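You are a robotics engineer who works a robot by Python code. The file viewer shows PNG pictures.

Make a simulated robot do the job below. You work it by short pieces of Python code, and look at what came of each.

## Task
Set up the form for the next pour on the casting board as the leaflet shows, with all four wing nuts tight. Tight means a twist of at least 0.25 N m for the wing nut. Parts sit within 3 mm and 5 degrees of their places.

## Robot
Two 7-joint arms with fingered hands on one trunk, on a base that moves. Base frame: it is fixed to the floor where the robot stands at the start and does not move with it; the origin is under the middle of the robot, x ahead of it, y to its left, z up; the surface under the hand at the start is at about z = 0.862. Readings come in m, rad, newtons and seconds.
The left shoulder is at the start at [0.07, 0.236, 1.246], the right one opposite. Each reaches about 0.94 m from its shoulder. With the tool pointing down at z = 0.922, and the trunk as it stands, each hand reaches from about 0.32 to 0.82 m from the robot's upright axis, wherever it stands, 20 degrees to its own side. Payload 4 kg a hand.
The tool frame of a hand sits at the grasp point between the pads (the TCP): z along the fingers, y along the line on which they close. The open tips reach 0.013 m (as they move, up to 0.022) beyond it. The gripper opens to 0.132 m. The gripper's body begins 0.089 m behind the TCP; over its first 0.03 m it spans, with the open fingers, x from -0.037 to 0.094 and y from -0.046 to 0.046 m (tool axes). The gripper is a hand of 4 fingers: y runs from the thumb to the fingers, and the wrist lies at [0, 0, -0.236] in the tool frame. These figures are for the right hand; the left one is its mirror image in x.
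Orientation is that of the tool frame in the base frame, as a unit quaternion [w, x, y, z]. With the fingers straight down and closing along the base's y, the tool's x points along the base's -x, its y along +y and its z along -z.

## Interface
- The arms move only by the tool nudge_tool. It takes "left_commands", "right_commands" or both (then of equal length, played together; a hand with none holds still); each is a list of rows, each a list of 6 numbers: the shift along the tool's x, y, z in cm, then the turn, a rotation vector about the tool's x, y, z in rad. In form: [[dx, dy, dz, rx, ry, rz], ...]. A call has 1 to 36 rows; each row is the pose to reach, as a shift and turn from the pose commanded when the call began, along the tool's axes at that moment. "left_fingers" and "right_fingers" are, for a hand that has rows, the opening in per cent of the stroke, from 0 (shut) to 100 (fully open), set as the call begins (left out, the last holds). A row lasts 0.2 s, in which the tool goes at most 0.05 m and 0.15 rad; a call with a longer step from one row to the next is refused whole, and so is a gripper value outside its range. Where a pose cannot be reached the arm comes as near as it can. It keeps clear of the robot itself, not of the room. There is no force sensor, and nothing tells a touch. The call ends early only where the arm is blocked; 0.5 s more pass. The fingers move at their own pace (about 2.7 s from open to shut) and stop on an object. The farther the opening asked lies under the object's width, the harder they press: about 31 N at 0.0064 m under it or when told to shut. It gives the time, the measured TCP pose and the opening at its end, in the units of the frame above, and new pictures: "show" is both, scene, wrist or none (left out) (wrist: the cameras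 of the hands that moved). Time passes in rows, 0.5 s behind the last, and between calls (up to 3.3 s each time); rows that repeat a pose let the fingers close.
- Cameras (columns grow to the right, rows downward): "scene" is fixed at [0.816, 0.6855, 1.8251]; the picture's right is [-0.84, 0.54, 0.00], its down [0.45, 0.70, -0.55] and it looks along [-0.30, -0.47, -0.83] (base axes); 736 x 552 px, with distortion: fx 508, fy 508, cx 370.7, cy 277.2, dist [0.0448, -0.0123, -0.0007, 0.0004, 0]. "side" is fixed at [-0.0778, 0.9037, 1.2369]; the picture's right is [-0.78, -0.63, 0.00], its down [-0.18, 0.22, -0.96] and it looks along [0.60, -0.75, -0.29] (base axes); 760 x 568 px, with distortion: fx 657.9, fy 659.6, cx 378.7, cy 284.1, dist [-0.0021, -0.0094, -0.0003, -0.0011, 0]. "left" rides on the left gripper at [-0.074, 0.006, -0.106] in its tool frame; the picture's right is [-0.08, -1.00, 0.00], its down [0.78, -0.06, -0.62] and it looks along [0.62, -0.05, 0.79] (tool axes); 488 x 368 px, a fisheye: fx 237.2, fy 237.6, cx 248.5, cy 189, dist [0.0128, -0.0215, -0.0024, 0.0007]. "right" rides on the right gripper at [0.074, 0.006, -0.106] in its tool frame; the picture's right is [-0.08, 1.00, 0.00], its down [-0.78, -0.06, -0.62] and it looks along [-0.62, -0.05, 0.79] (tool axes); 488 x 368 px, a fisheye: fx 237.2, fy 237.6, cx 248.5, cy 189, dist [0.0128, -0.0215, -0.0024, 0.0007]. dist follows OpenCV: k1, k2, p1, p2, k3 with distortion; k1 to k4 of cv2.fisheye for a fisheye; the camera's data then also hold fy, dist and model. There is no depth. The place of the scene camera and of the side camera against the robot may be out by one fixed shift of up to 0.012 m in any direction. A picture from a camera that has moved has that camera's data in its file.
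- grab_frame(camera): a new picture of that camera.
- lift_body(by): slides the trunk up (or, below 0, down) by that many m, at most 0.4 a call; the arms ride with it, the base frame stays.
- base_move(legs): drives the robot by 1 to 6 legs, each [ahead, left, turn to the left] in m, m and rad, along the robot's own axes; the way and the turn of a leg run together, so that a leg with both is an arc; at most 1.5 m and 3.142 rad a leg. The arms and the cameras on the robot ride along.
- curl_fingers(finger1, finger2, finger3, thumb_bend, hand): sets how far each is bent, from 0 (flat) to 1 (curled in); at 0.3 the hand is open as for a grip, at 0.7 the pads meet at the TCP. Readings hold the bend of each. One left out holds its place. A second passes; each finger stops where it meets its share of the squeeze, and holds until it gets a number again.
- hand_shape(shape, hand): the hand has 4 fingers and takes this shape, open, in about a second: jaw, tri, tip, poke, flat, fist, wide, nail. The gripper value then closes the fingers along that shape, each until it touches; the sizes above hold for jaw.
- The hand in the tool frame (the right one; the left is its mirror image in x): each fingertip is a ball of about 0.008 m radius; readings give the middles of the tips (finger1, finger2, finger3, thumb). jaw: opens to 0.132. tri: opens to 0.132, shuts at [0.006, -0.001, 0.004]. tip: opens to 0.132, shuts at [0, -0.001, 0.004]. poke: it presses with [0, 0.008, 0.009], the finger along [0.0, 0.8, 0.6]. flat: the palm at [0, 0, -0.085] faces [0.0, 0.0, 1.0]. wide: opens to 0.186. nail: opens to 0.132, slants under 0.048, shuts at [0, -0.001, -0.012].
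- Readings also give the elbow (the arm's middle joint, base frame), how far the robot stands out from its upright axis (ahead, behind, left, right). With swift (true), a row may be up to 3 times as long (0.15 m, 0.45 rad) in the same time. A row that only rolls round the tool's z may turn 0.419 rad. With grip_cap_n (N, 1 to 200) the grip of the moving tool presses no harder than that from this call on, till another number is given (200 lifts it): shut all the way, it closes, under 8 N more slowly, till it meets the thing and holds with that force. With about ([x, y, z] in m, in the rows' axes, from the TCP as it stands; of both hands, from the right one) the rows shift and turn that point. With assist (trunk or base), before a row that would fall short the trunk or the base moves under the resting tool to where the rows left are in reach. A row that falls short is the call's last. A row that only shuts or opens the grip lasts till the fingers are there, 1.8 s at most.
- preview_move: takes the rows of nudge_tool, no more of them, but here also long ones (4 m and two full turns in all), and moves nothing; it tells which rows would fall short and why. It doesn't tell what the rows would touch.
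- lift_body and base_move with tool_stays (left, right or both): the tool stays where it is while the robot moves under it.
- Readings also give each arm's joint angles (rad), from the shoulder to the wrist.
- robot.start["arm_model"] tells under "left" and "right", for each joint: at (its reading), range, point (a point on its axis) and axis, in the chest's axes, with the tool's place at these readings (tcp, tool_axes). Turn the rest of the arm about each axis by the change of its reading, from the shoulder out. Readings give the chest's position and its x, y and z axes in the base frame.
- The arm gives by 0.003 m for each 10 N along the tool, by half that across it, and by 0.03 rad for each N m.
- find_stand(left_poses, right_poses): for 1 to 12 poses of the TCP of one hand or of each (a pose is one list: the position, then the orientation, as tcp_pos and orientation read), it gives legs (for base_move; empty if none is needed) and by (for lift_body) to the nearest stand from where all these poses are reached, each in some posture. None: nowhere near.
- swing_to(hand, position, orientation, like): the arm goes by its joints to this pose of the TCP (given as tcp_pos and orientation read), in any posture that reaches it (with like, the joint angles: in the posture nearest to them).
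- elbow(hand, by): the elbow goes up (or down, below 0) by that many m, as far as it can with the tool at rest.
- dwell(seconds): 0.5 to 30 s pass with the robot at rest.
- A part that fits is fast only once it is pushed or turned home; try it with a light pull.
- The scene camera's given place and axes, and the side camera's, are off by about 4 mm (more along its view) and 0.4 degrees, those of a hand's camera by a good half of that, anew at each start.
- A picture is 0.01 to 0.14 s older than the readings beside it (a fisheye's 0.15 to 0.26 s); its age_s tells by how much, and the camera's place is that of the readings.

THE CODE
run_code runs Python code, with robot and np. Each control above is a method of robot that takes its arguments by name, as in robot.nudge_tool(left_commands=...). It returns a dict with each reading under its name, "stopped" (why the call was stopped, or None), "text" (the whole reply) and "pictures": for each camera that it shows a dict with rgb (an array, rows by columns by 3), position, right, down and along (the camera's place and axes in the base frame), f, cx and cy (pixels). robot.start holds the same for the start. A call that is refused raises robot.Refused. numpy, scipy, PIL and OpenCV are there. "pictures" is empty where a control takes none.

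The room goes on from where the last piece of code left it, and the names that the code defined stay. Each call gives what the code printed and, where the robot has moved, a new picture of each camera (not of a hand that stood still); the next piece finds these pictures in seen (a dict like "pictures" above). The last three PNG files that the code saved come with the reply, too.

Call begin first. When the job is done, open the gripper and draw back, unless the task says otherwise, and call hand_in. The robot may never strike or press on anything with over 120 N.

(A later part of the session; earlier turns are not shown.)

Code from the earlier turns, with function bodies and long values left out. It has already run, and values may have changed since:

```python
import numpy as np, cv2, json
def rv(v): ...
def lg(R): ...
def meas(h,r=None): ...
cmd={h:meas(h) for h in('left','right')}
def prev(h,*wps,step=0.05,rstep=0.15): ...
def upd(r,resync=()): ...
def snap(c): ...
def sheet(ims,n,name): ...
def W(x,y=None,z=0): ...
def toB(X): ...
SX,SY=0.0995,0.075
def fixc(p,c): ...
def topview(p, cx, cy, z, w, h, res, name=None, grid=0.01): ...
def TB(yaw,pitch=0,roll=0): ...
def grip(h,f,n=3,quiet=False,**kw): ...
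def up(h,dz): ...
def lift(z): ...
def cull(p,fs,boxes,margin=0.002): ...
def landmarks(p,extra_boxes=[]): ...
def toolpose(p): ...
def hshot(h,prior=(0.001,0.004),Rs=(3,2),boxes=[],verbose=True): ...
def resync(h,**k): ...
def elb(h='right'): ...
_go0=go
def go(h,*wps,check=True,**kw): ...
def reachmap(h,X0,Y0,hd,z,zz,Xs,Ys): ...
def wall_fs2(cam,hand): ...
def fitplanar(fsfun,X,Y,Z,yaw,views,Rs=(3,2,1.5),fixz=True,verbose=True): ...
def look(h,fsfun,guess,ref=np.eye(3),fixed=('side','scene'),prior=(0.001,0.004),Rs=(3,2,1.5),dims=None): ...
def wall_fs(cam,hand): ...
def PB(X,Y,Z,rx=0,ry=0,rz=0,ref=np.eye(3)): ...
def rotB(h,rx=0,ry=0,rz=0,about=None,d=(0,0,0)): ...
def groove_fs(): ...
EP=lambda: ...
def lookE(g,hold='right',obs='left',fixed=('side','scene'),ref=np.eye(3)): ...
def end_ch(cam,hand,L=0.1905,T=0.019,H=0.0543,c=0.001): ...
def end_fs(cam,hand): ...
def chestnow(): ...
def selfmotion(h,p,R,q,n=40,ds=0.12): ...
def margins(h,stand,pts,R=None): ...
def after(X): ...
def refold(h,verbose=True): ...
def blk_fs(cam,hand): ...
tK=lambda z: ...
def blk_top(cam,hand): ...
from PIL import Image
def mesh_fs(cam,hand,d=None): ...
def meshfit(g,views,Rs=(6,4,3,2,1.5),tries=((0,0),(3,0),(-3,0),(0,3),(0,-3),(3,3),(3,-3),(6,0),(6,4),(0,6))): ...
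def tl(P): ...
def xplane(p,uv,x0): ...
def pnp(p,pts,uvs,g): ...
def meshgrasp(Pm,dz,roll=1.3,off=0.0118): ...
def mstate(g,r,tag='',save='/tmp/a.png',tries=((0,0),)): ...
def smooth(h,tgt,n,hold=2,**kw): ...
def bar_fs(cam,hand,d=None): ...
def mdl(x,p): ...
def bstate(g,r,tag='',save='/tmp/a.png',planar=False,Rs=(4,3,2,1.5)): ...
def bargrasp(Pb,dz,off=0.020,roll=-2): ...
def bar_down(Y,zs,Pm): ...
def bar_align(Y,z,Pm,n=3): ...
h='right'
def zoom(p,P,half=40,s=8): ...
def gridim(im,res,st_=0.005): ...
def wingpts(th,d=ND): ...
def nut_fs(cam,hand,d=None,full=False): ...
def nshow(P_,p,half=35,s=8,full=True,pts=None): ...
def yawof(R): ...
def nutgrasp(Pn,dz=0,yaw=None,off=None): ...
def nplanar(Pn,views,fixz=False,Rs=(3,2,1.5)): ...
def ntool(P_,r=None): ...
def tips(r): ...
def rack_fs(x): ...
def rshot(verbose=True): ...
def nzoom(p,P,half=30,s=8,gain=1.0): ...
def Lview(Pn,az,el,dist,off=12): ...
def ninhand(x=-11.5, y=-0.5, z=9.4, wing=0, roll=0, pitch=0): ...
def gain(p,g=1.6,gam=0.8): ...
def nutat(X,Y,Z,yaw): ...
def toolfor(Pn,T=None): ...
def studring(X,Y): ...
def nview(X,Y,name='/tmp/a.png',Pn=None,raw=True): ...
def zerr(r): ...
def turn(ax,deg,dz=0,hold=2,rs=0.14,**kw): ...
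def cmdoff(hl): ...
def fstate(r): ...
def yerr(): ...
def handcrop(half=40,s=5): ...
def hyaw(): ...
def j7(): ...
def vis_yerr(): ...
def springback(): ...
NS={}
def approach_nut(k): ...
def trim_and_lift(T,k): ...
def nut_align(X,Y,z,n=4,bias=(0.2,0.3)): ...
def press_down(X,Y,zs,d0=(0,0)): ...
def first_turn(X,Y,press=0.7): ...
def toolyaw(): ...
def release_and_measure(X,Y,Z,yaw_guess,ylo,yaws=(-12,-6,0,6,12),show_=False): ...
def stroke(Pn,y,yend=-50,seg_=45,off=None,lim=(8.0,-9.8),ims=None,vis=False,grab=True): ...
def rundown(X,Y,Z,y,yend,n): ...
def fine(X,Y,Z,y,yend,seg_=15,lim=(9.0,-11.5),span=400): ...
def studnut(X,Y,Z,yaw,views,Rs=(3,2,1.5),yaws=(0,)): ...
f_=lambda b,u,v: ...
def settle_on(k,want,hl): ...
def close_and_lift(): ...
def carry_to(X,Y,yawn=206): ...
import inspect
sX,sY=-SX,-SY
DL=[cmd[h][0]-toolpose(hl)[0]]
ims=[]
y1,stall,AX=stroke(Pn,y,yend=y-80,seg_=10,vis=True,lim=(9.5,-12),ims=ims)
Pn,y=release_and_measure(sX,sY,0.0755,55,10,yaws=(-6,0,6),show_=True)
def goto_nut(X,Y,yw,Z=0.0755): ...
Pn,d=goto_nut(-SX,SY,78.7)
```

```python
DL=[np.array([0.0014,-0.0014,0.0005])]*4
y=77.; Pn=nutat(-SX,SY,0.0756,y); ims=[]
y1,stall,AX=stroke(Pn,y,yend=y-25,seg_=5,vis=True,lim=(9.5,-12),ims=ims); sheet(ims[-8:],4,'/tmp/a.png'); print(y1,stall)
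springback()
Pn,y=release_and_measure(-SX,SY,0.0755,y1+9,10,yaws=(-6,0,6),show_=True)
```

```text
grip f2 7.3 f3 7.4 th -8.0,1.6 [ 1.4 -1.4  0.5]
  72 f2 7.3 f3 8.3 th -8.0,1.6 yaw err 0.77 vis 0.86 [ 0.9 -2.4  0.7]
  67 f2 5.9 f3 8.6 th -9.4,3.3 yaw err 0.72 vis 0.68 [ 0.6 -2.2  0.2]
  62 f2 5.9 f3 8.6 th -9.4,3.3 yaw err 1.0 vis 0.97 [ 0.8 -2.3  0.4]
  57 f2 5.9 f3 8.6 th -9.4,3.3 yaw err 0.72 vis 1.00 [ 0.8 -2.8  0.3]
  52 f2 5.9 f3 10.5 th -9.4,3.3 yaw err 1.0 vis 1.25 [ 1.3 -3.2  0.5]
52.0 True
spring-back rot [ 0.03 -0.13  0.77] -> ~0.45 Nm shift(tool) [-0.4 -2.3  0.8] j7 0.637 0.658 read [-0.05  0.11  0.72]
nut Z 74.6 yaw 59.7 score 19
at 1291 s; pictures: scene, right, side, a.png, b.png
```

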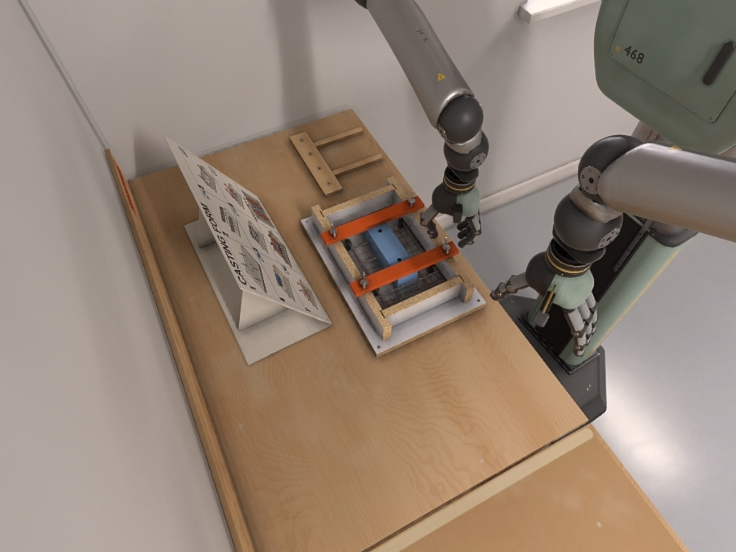

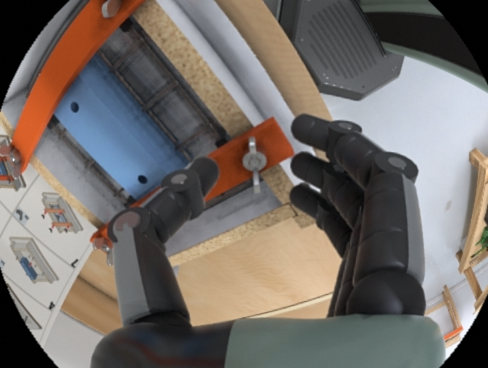

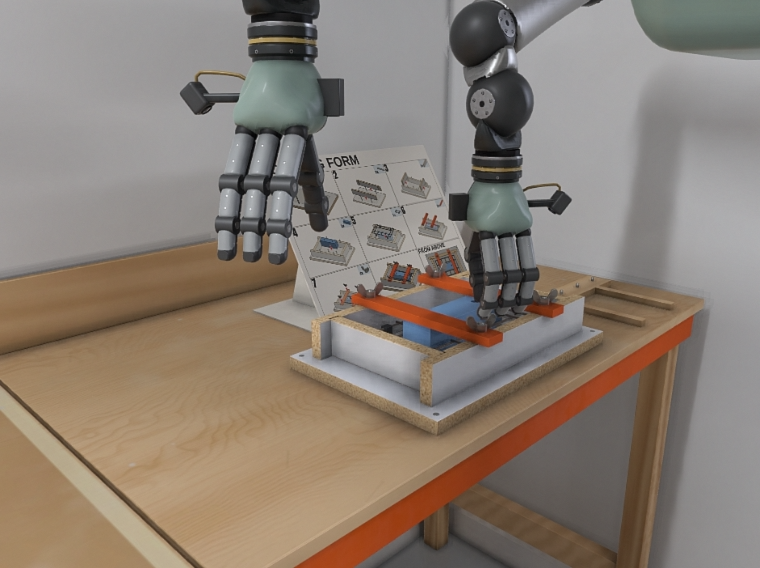

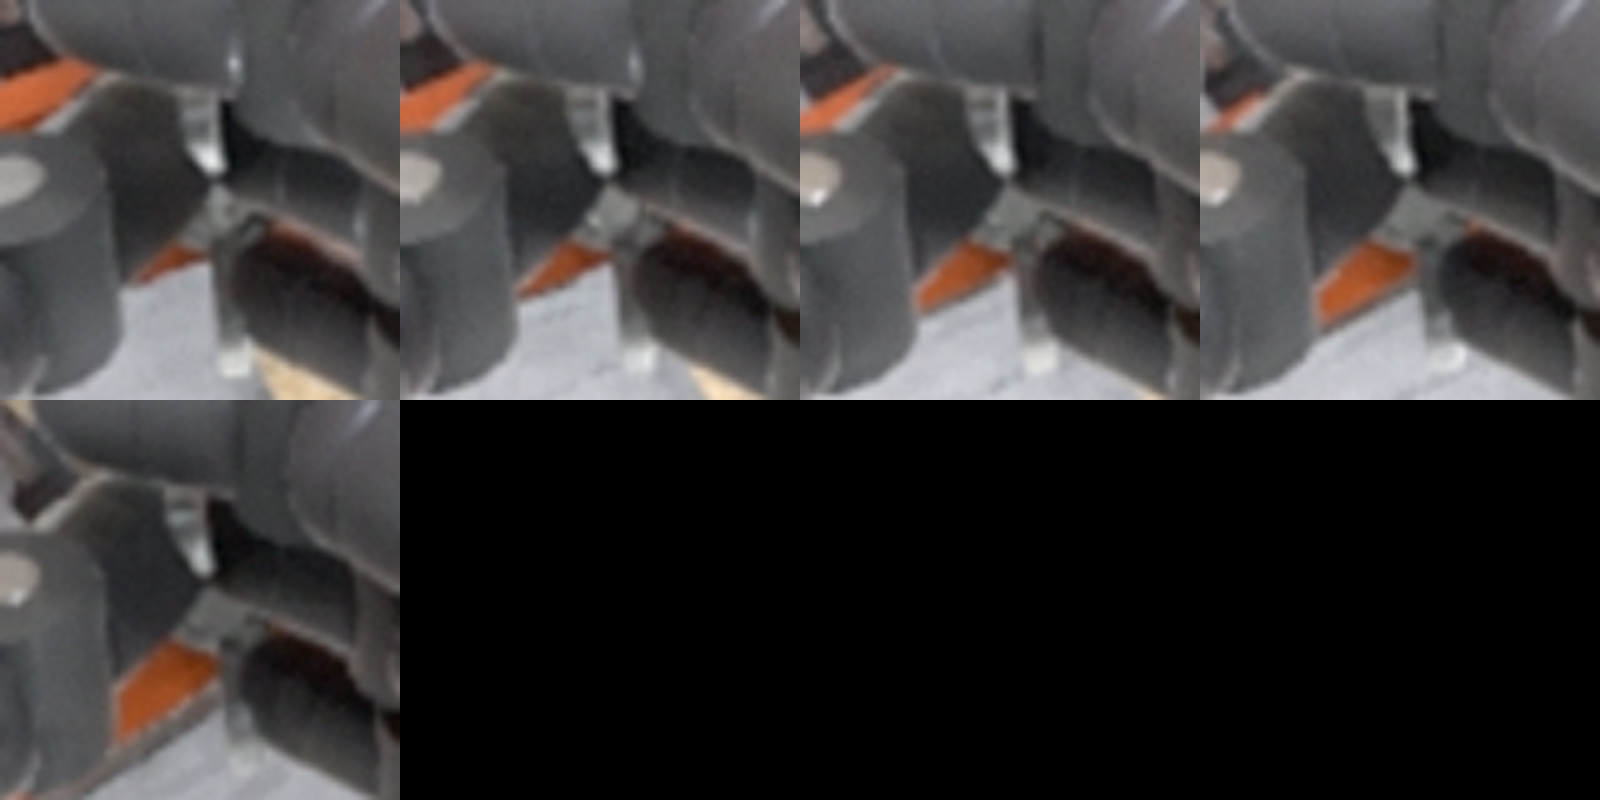

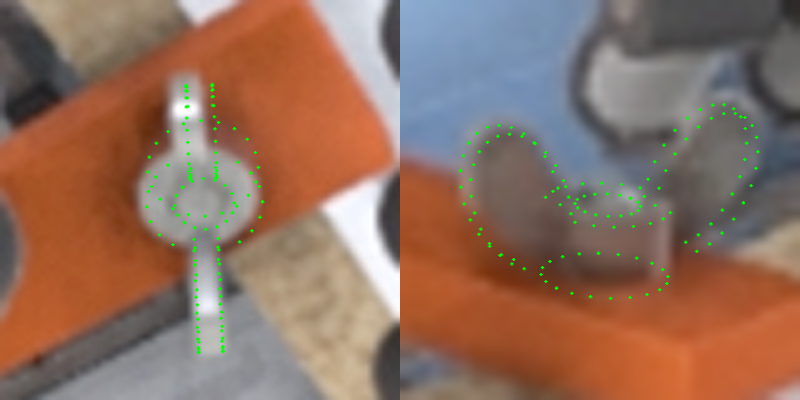

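```python
NS[(-1,1)]=(Pn,62.)
Pn,d=goto_nut(SX,-SY,76.)
```

```text
elbow B [-0.0991 -0.251   0.5453] gap 0.245
776 (180, 0.2739102755194199) [-2.8 -0.1 -0.4] [ 0.   -0.11  0.01]
nut Z 74.64 yaw 76.6 score 21
dl [2.6 0.1 0.3]
at 1294 s; pictures: scene, right, side, b.png
```

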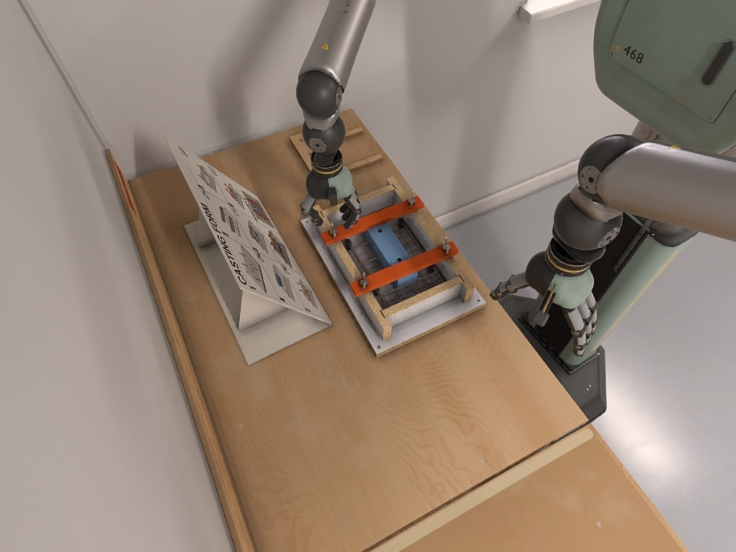

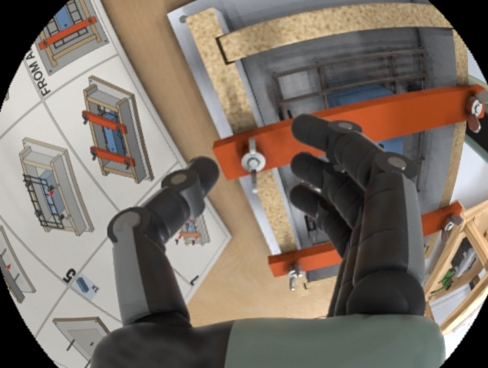

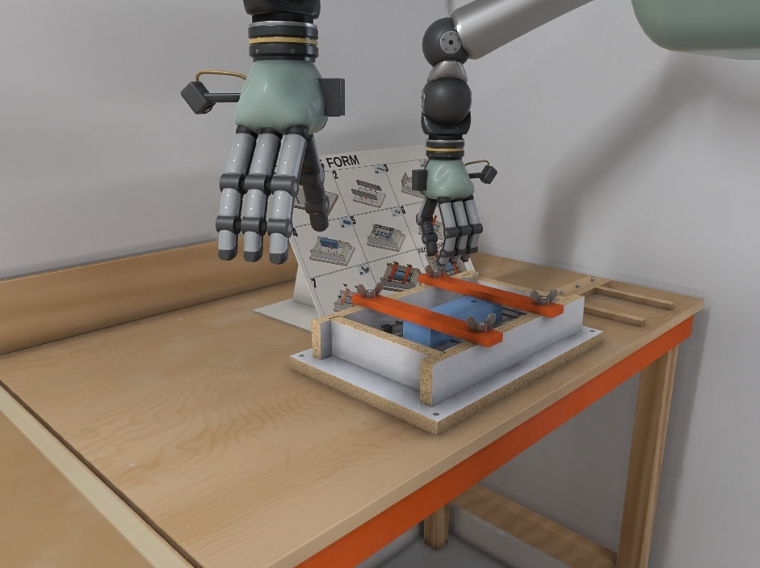

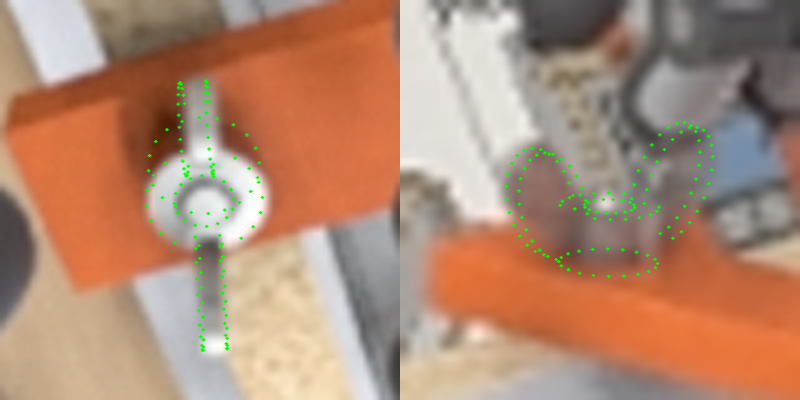

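```python
DL=[np.array([0.0017,-0.0001,-0.0002])]*4
y=75.; Pn=nutat(SX,-SY,0.0754,y); ims=[]
y1,stall,AX=stroke(Pn,y,yend=y-25,seg_=5,vis=True,lim=(9.5,-12),ims=ims); sheet(ims[-8:],4,'/tmp/a.png'); print(y1,stall)
springback()
Pn,y=release_and_measure(SX,-SY,0.0755,y1+9,10,yaws=(-6,0,6),show_=True)
```

```text
grip f2 7.3 f3 7.5 th -8.4,2.2 [ 1.7 -0.1 -0.2]
  70 f2 7.3 f3 8.1 th -7.9,3.0 yaw err 0.61 vis 0.85 [ 0.  -1.3  1. ]
  65 f2 7.3 f3 7.5 th -9.2,2.9 yaw err 0.77 vis 0.83 [-0.3 -1.2  0.7]
  60 f2 6.3 f3 7.5 th -9.2,2.9 yaw err 1.05 vis 0.83 [-0.8 -1.4  0.5]
  55 f2 6.3 f3 9.1 th -9.2,2.9 yaw err 1.03 vis 0.63 [-0.7 -1.2  0.2]
  50 f2 6.3 f3 9.1 th -9.2,2.9 yaw err 0.9 vis 0.77 [-0.9 -0.8 -0.3]
50.0 False
spring-back rot [-0.62  0.11  0.03] -> ~0.02 Nm shift(tool) [-1.2 -1.   0.2] j7 -0.068 -0.049 read [0.11 0.04 0.98]
nut Z 74.73 yaw 58.1 score 19
at 1308 s; pictures: scene, right, side, a.png, b.png
```

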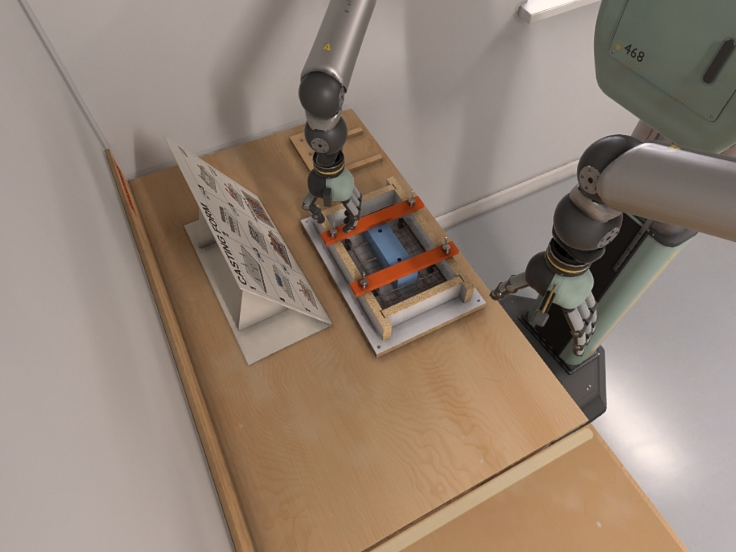

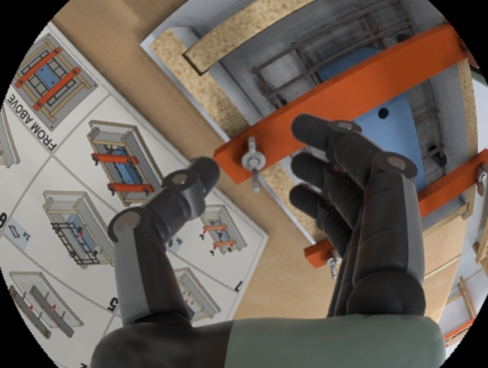

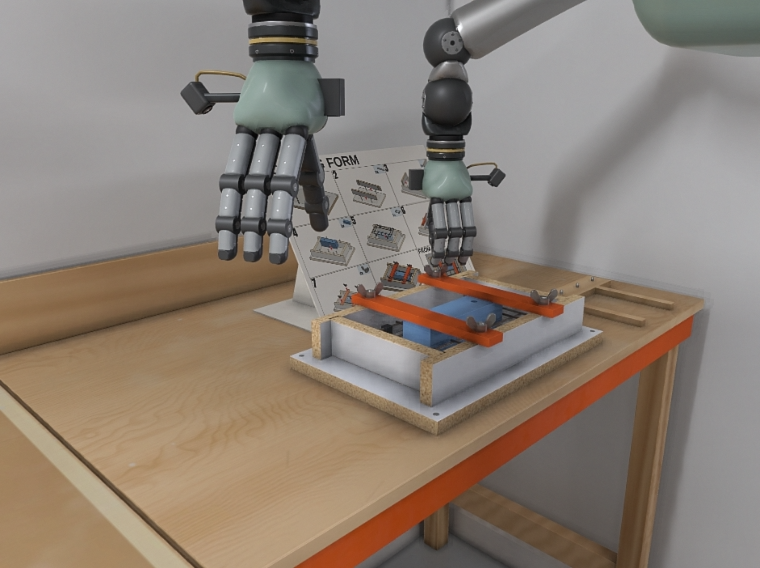

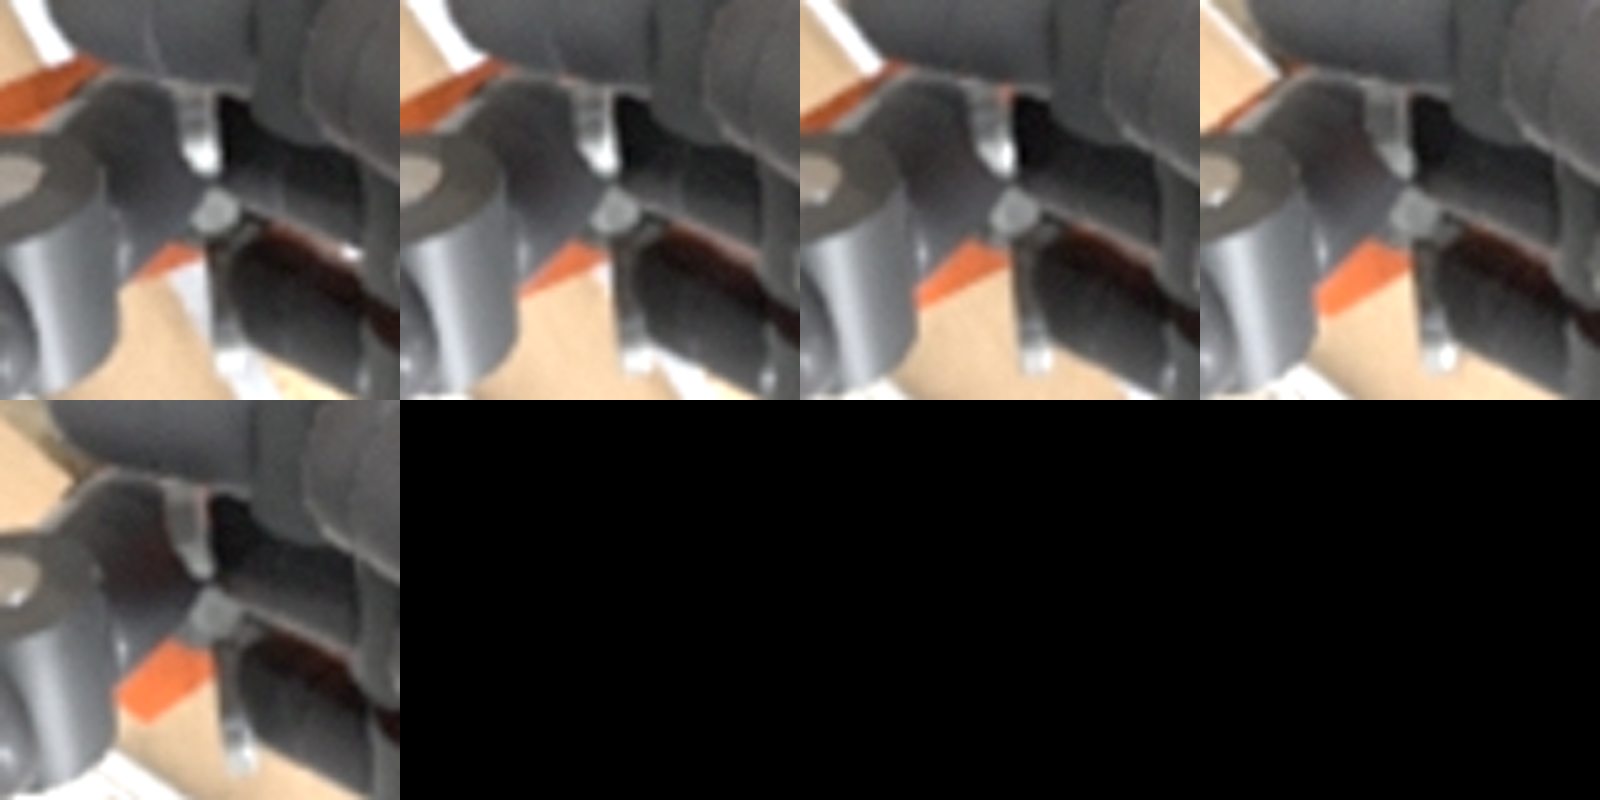

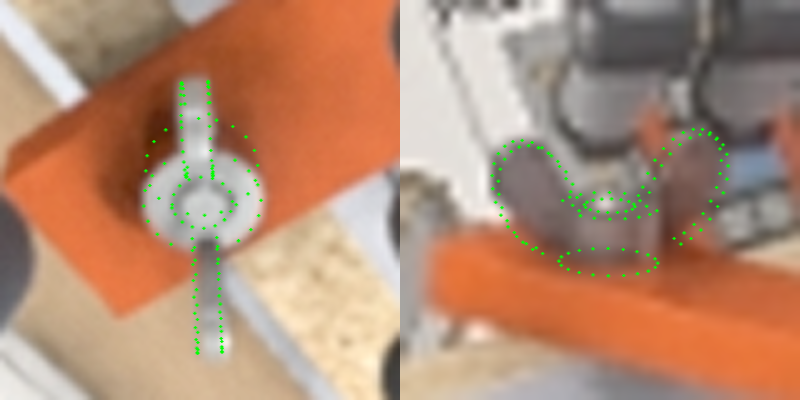

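```python
DL=[np.array([0.0017,-0.0001,-0.0002])]*4
y=58.5; Pn=nutat(SX,-SY,0.0754,y)
y1,stall,AX=stroke(Pn,y,yend=y-12,seg_=4,vis=True,lim=(10.5,-12)); print(y1,stall)
r=go(h,cmd[h],hold=3,quiet=True); qa=r['right_joint angles']; ma=meas(h); A_=hshot(h,prior=(0.003,0.02))
r=grip(h,22,n=6,quiet=True,grip_cap_n=200); qb=r['right_joint angles']; mb=meas(h); B_=hshot(h,prior=(0.003,0.02))
w=np.degrees(lg(toolpose(A_)[1]@toolpose(B_)[1].T)); print('camera',np.round(w,2),'read',np.round(np.degrees(lg(ma[1]@mb[1].T)),2),'j7',qa[6],qb[6])
import cv2
ga=cv2.cvtColor(A_['rgb'],cv2.COLOR_RGB2GRAY); gb=cv2.cvtColor(B_['rgb'],cv2.COLOR_RGB2GRAY)
m=np.zeros_like(ga); m[10:105,90:400]=255; m[60:280,25:95]=255; m[60:260,430:475]=255
pa=cv2.goodFeaturesToTrack(ga,200,0.02,6,mask=m); pb,st,er=cv2.calcOpticalFlowPyrLK(ga,gb,pa,None,winSize=(13,13),maxLevel=2)
ok=(st[:,0]==1)&(er[:,0]<12); pa=pa[ok]; pb=pb[ok]
K_=np.array([[237.2,0,248.5],[0,237.6,189],[0,0,1]]); D_=np.array([0.0128,-0.0215,-0.0024,0.0007])
def rays_(p): u=cv2.fisheye.undistortPoints(p.astype(np.float64),K_,D_)[:,0]; v=np.c_[u,np.ones(len(u))]; return v/np.linalg.norm(v,axis=1)[:,None]
Cb=np.c_[B_['right'],B_['down'],B_['along']]; ra=rays_(pa); rb=rays_(pb)@Cb.T
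zpl=W(0,0,0.02)[2]; sel=rb[:,2]<-0.35; tt=(zpl-B_['position'][2])/rb[:,2]; Xw=(np.array(B_['position'])+rb*tt[:,None])[sel]; ra=ra[sel]
from scipy.optimize import least_squares
def f_(x):
    v=(Xw-(np.array(B_['position'])+x[3:]))@(rv(x[:3])@Cb); v/=np.linalg.norm(v,axis=1)[:,None]; return 237*(v-ra).ravel()
s_=least_squares(f_,np.zeros(6),loss='soft_l1',f_scale=0.2,x_scale=[.01]*3+[.002]*3)
print(len(Xw),'flow rot',np.round(np.degrees(s_.x[:3]),2),'-> %.2f Nm'%(s_.x[2]/0.03),'shift',np.round(1000*s_.x[3:],1),'med res',np.median(np.abs(s_.fun)))
```

```text
grip f2 6.3 f3 6.6 th -7.7,2.0 [ 1.7 -0.1 -0.2]
  54 f2 6.3 f3 7.9 th -7.7,2.0 yaw err 0.66 vis 0.45 [-0.4 -1.3  1.5]
  50 f2 6.3 f3 9.4 th -8.8,3.0 yaw err 0.91 vis 0.34 [-1.  -0.6  0.1]
  46 f2 7.2 f3 9.4 th -8.8,3.0 yaw err 0.8 vis 0.33 [-0.8 -0.6  0.5]
46.5 False
795 (85, 0.37974307980279093) [-0.3  1.1  0.4] [-0.51  0.19  0.21]
796 (80, 0.22682238326439647) [ 0.4 -2.   0.1] [0.4  0.04 0.49]
camera [-0.91  0.15 -0.28] read [ 0.15 -0.07  0.83] j7 -0.007 0.01
120 flow rot [ 0.11 -0.02  0.83] -> 0.48 Nm shift [ 1.9 -2.7 -1.2] med res 0.17761363117327655
at 1317 s; pictures: scene, right, side
```

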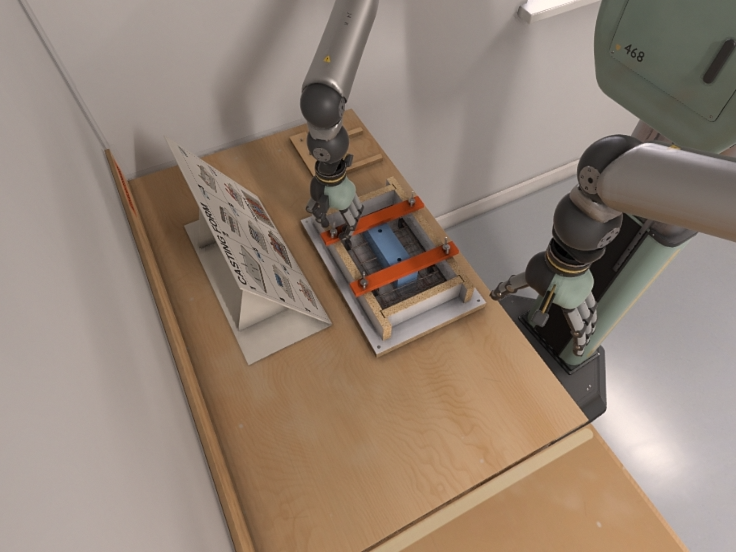

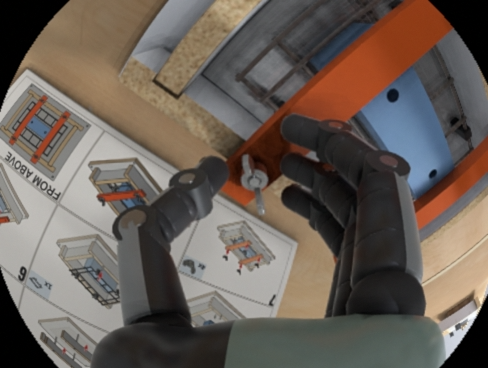

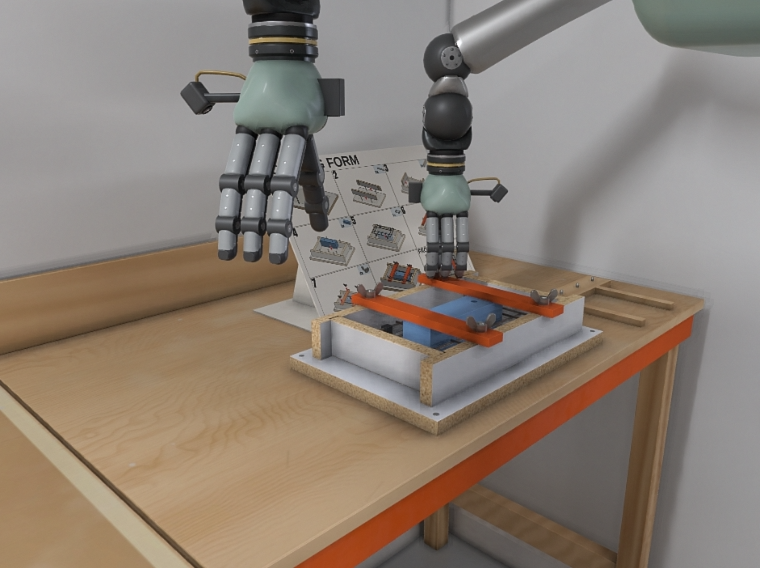

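```python
grip(h,30,n=3,quiet=True); go(h,up(h,0.03),step=0.015,quiet=True)
c=toB(cmd[h][0])
wps=[(W(c[0],c[1],0.16),TB(toolyaw())),(W(0.0,0.045,0.19),TB(90))]
t=prev(h,*wps)['text']; assert 'every row' in t,t
go(h,*wps,f=100,step=0.025,rstep=0.12,hold=8,quiet=True); elb()
hl=hshot(h)
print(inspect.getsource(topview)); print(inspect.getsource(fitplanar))
Image.fromarray(hl['rgb']).resize((1464,1104),Image.LANCZOS).save('/tmp/a.png')
```

```text
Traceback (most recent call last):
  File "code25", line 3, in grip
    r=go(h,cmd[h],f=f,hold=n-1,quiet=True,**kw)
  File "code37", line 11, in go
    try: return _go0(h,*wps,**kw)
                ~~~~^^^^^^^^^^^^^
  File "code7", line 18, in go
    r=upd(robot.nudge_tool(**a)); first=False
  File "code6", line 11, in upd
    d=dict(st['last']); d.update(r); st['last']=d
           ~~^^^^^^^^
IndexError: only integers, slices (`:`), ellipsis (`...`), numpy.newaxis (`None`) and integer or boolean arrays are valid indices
at 1318 s; pictures: scene, right, side
```

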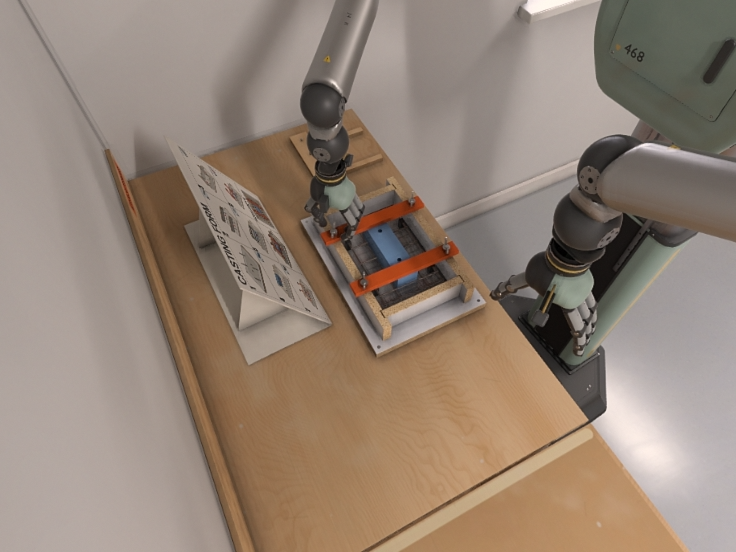

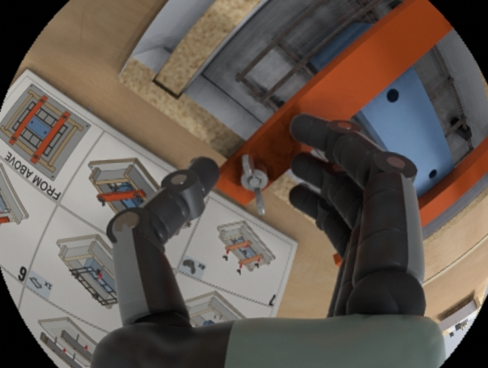

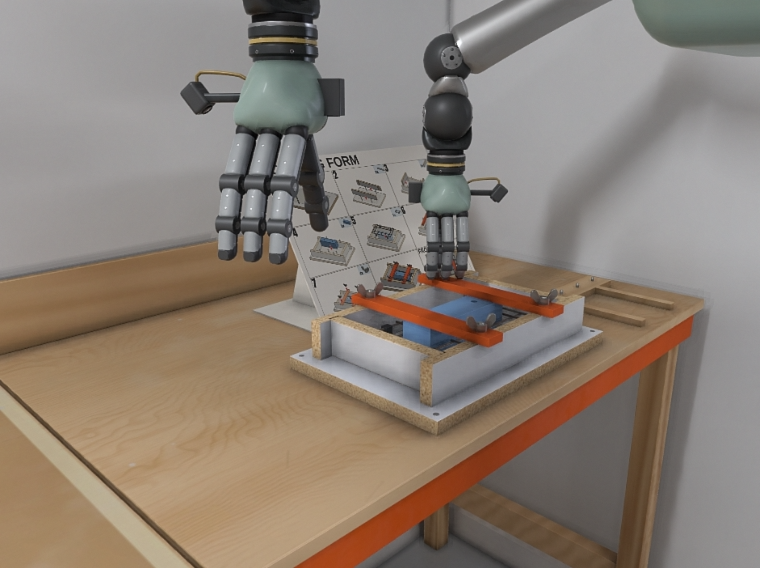

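```python
import types
over={'st','m','w','ga','gb','pa','pb','er','ok','K_','D_','Cb','ra','rb','sel','tt','f_','s_','A_','B_','qa','qb','ma','mb','zpl','Xw','rays_'}
def gl(code):
    import dis
    s={i.argval for i in dis.get_instructions(code) if i.opname=='LOAD_GLOBAL'}
    for k in code.co_consts:
        if isinstance(k,types.CodeType): s|=gl(k)
    return s
for n_,fn in list(globals().items()):
    if isinstance(fn,types.FunctionType) and fn.__code__.co_filename.startswith('code'):
        u=gl(fn.__code__)&over
        if u: print(n_,u)
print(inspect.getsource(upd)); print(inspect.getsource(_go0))
st={'last':dict(r)}
print(r['text'][:600])
```

```text
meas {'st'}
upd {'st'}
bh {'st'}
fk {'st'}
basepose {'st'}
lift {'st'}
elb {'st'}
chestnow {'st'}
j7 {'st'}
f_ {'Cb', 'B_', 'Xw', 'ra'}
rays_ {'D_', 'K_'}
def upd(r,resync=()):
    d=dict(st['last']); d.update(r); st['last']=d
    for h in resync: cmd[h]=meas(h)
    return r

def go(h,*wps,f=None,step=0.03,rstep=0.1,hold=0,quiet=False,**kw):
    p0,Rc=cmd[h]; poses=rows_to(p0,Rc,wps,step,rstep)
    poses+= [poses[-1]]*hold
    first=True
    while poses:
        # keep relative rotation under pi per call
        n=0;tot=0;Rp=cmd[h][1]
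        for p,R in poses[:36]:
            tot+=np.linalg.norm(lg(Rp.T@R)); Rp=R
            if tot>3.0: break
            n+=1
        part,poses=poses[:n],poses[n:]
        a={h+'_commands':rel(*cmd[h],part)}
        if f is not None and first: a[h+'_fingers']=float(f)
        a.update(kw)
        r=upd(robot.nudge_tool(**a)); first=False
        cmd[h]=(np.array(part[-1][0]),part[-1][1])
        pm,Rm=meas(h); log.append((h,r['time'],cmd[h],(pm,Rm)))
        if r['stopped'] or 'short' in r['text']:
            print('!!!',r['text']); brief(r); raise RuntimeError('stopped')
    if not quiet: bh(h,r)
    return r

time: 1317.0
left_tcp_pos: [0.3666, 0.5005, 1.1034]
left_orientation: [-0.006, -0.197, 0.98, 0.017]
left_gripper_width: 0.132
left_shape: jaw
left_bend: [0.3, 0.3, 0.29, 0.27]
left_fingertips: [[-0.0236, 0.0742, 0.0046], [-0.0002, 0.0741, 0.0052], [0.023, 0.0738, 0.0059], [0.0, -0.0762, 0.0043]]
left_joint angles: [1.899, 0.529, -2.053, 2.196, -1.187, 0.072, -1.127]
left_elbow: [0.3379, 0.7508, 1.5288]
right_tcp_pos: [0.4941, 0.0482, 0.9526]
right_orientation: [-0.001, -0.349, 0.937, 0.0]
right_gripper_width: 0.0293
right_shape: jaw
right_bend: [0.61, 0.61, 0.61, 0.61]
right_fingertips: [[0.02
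at 1318 s; pictures: none, as the robot has not moved
```

```python
print(np.round(1000*(meas(h)[0]-cmd[h][0]),1))
go(h,up(h,0.03),step=0.015,quiet=True)
c=toB(cmd[h][0])
wps=[(W(c[0],c[1],0.16),TB(toolyaw())),(W(0.0,0.045,0.19),TB(90))]
t=prev(h,*wps)['text']; assert 'every row' in t,t
go(h,*wps,f=100,step=0.025,rstep=0.12,hold=8,quiet=True); elb()
hl=hshot(h)
Image.fromarray(hl['rgb']).resize((1464,1104),Image.LANCZOS).save('/tmp/a.png')
```

```text
[-1.2 -0.2 -0.9]
   elbow B [-0.0734 -0.2121  0.5896] gap 0.284
797 (168, 0.49360696094877154) [-0.   0.2 -0.9] [0.1  0.05 0.33]
at 1323 s; pictures: scene, right, side, a.png
```

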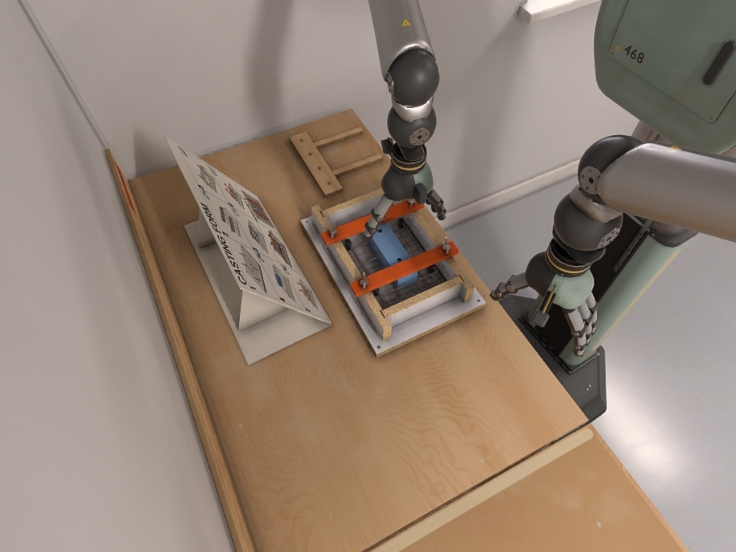

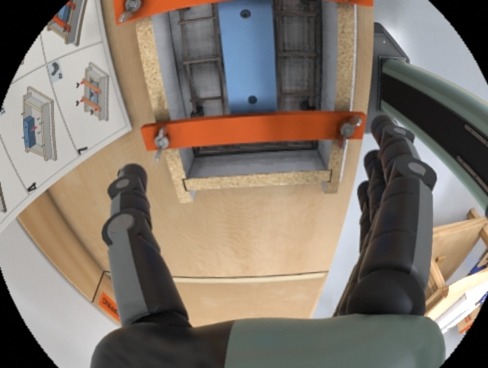

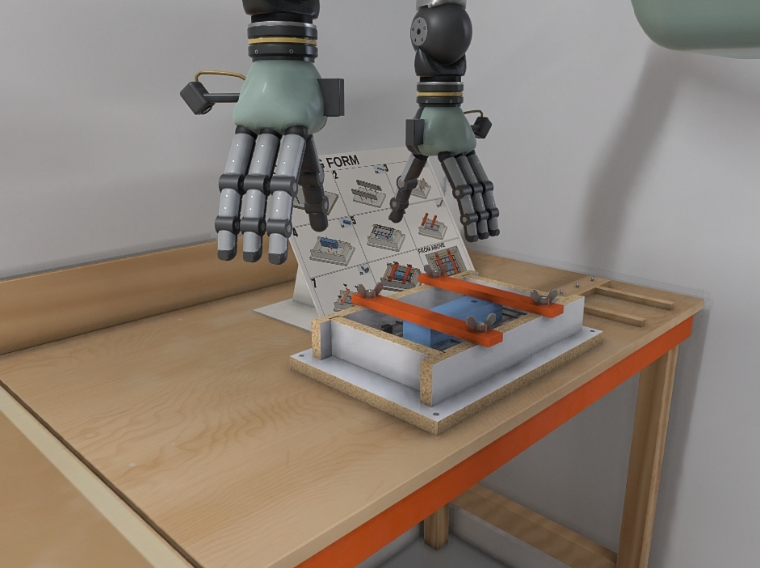

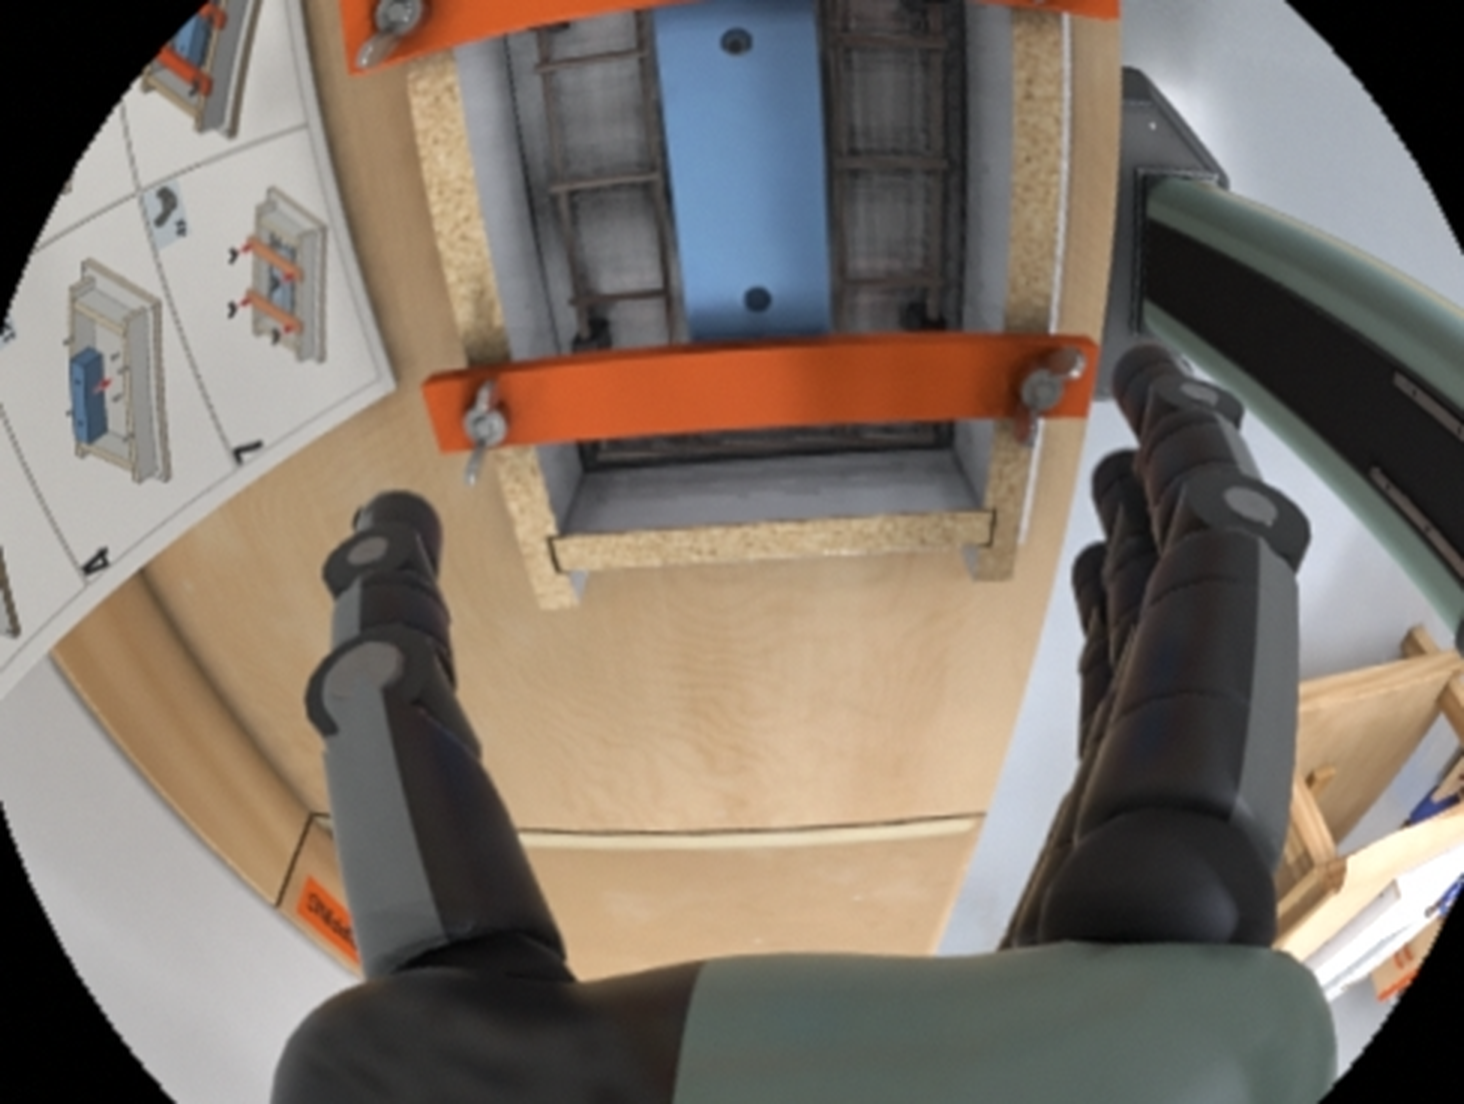

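```python
go(h,(W(0.0,-0.035,0.19),TB(90)),step=0.025,hold=4,quiet=True); elb()
hl2=hshot(h)
for vs in ([hl],[hl2],[hl,hl2]):
    Pm=fitplanar(mesh_fs,0,0,0.0232,90,vs); print('mesh',np.round(1000*toB(Pm[0]),1),round(yawof(Pm[1]),2))
sc_=fixc(snap('scene'),'scene')
a_=topview(gain(hl2,1.5),0,0,0.0232,0.36,0.28,0.0004)
b_=topview(gain(hl2,1.1),0,0,0.06,0.36,0.28,0.0004)
sheet([a_,b_],2,'/tmp/a.png')
```

```text
elbow B [-0.1196 -0.282   0.5926] gap 0.214
798 (199, 0.320876743421723) [-0.1 -1.1  0.4] [0.04 0.31 0.2 ]
fit [(30, 0.17)]
mesh [-0.3  0.9 23.2] 89.2
fit [(39, 0.27)]
mesh [-1.5  2.3 23.2] 87.92
fit [(30, 0.24), (36, 0.23)]
mesh [-0.4  1.1 23.2] 89.23
at 1324 s; pictures: scene, right, side, a.png
```

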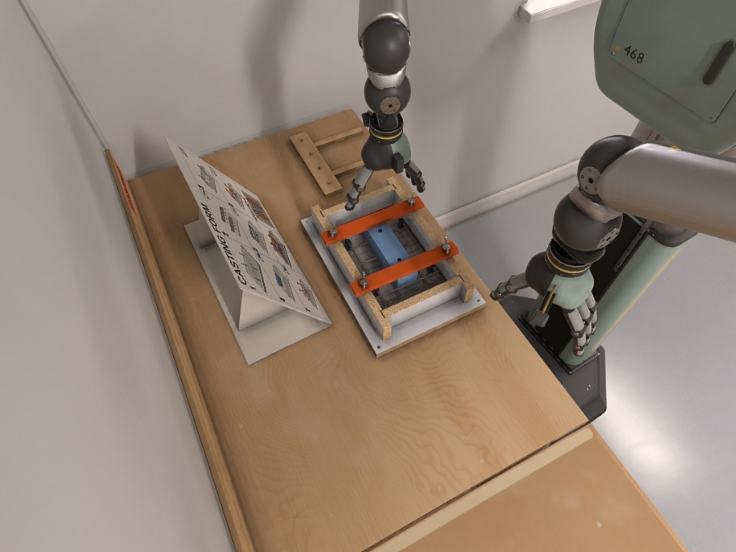

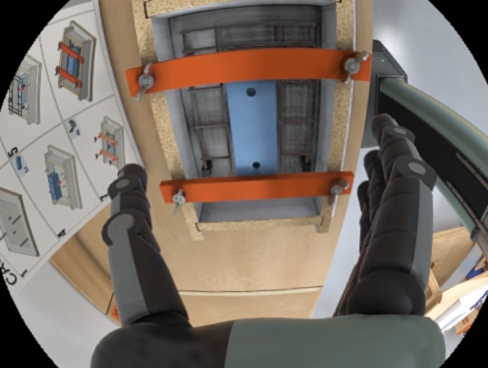

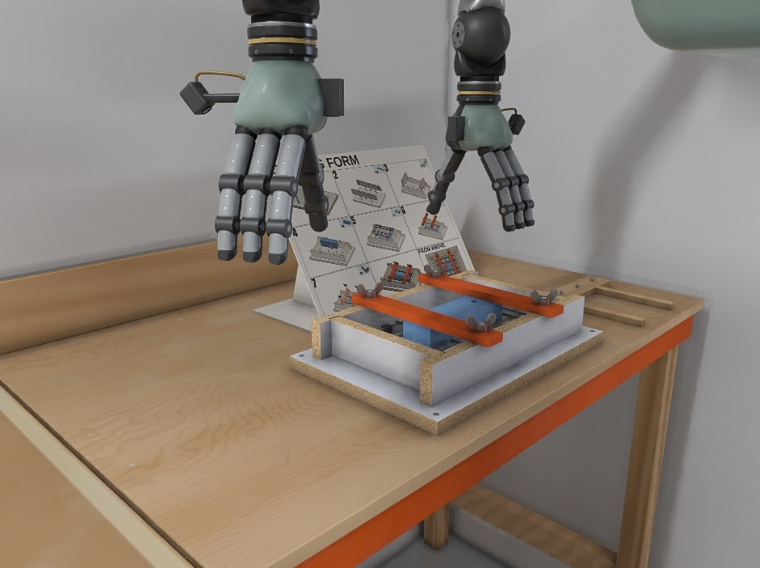

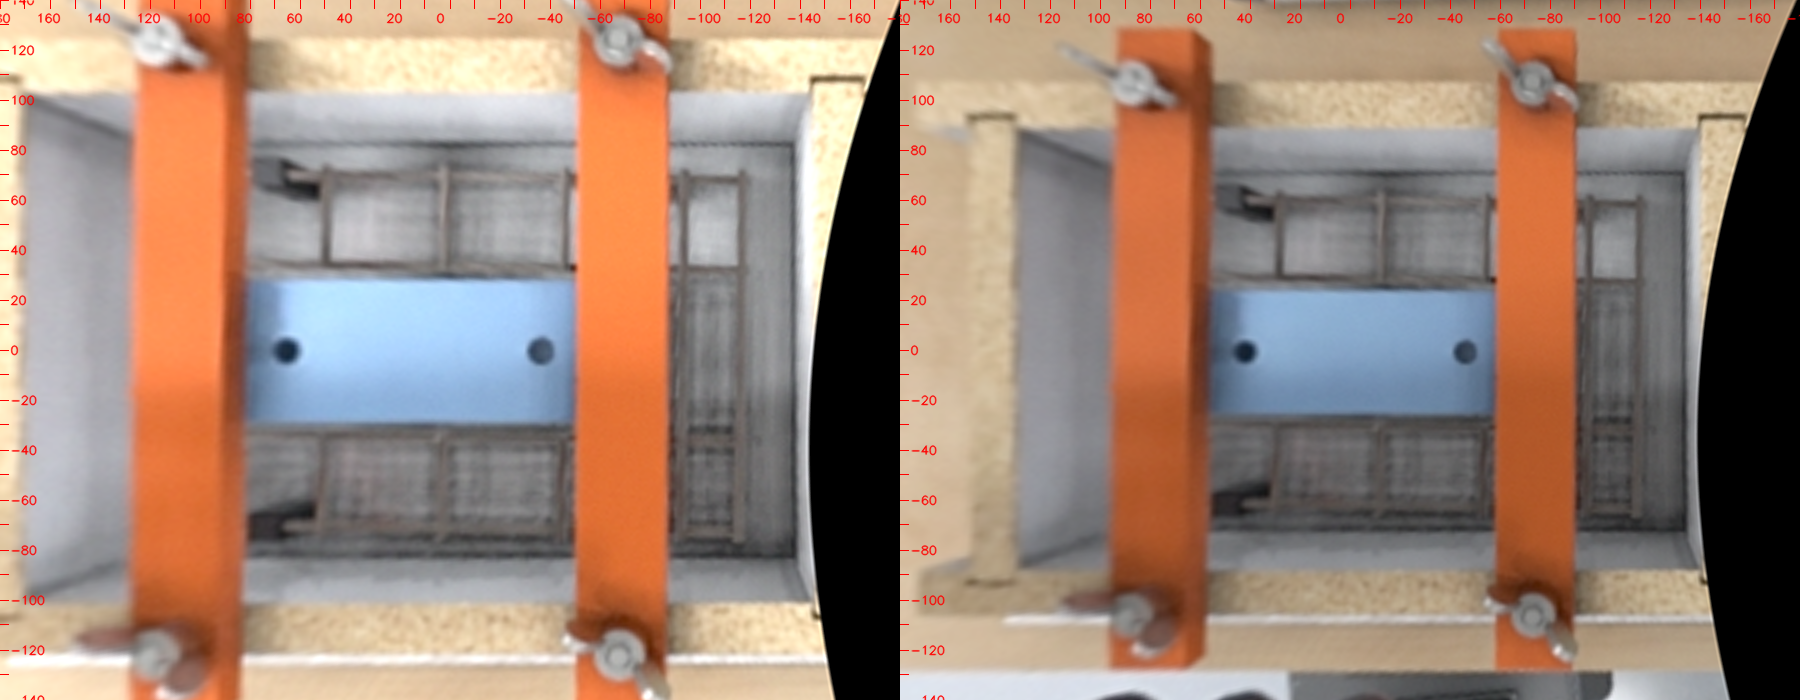

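```python
wps=[(W(0.0,-0.01,0.17),TB(45)),(W(0.0,0.0,0.135),TB(0))]
t=prev(h,*wps)['text']; assert 'every row' in t,t
go(h,*wps,step=0.025,hold=4,quiet=True); elb()
hl3=hshot(h); print('cam',np.round(1000*toB(hl3['position']),1))
Pm=fitplanar(mesh_fs,0,0,0.0232,90,[hl3]); print('mesh',np.round(1000*toB(Pm[0]),1),round(yawof(Pm[1]),2))
a_=topview(gain(hl3,1.5),0,0,0.0232,0.34,0.24,0.00025,name='/tmp/a.png')
```

```text
   elbow B [-0.0947 -0.2458  0.5431] gap 0.25
800 (169, 0.28047738199122885) [-0.   1.2  1.1] [-0.01  0.43  0.09]
cam [-73.1   4.8 242.9]
fit [(9, 0.3)]
mesh [-2.7 -1.  23.2] 91.52
at 1328 s; pictures: scene, right, side, a.png
```

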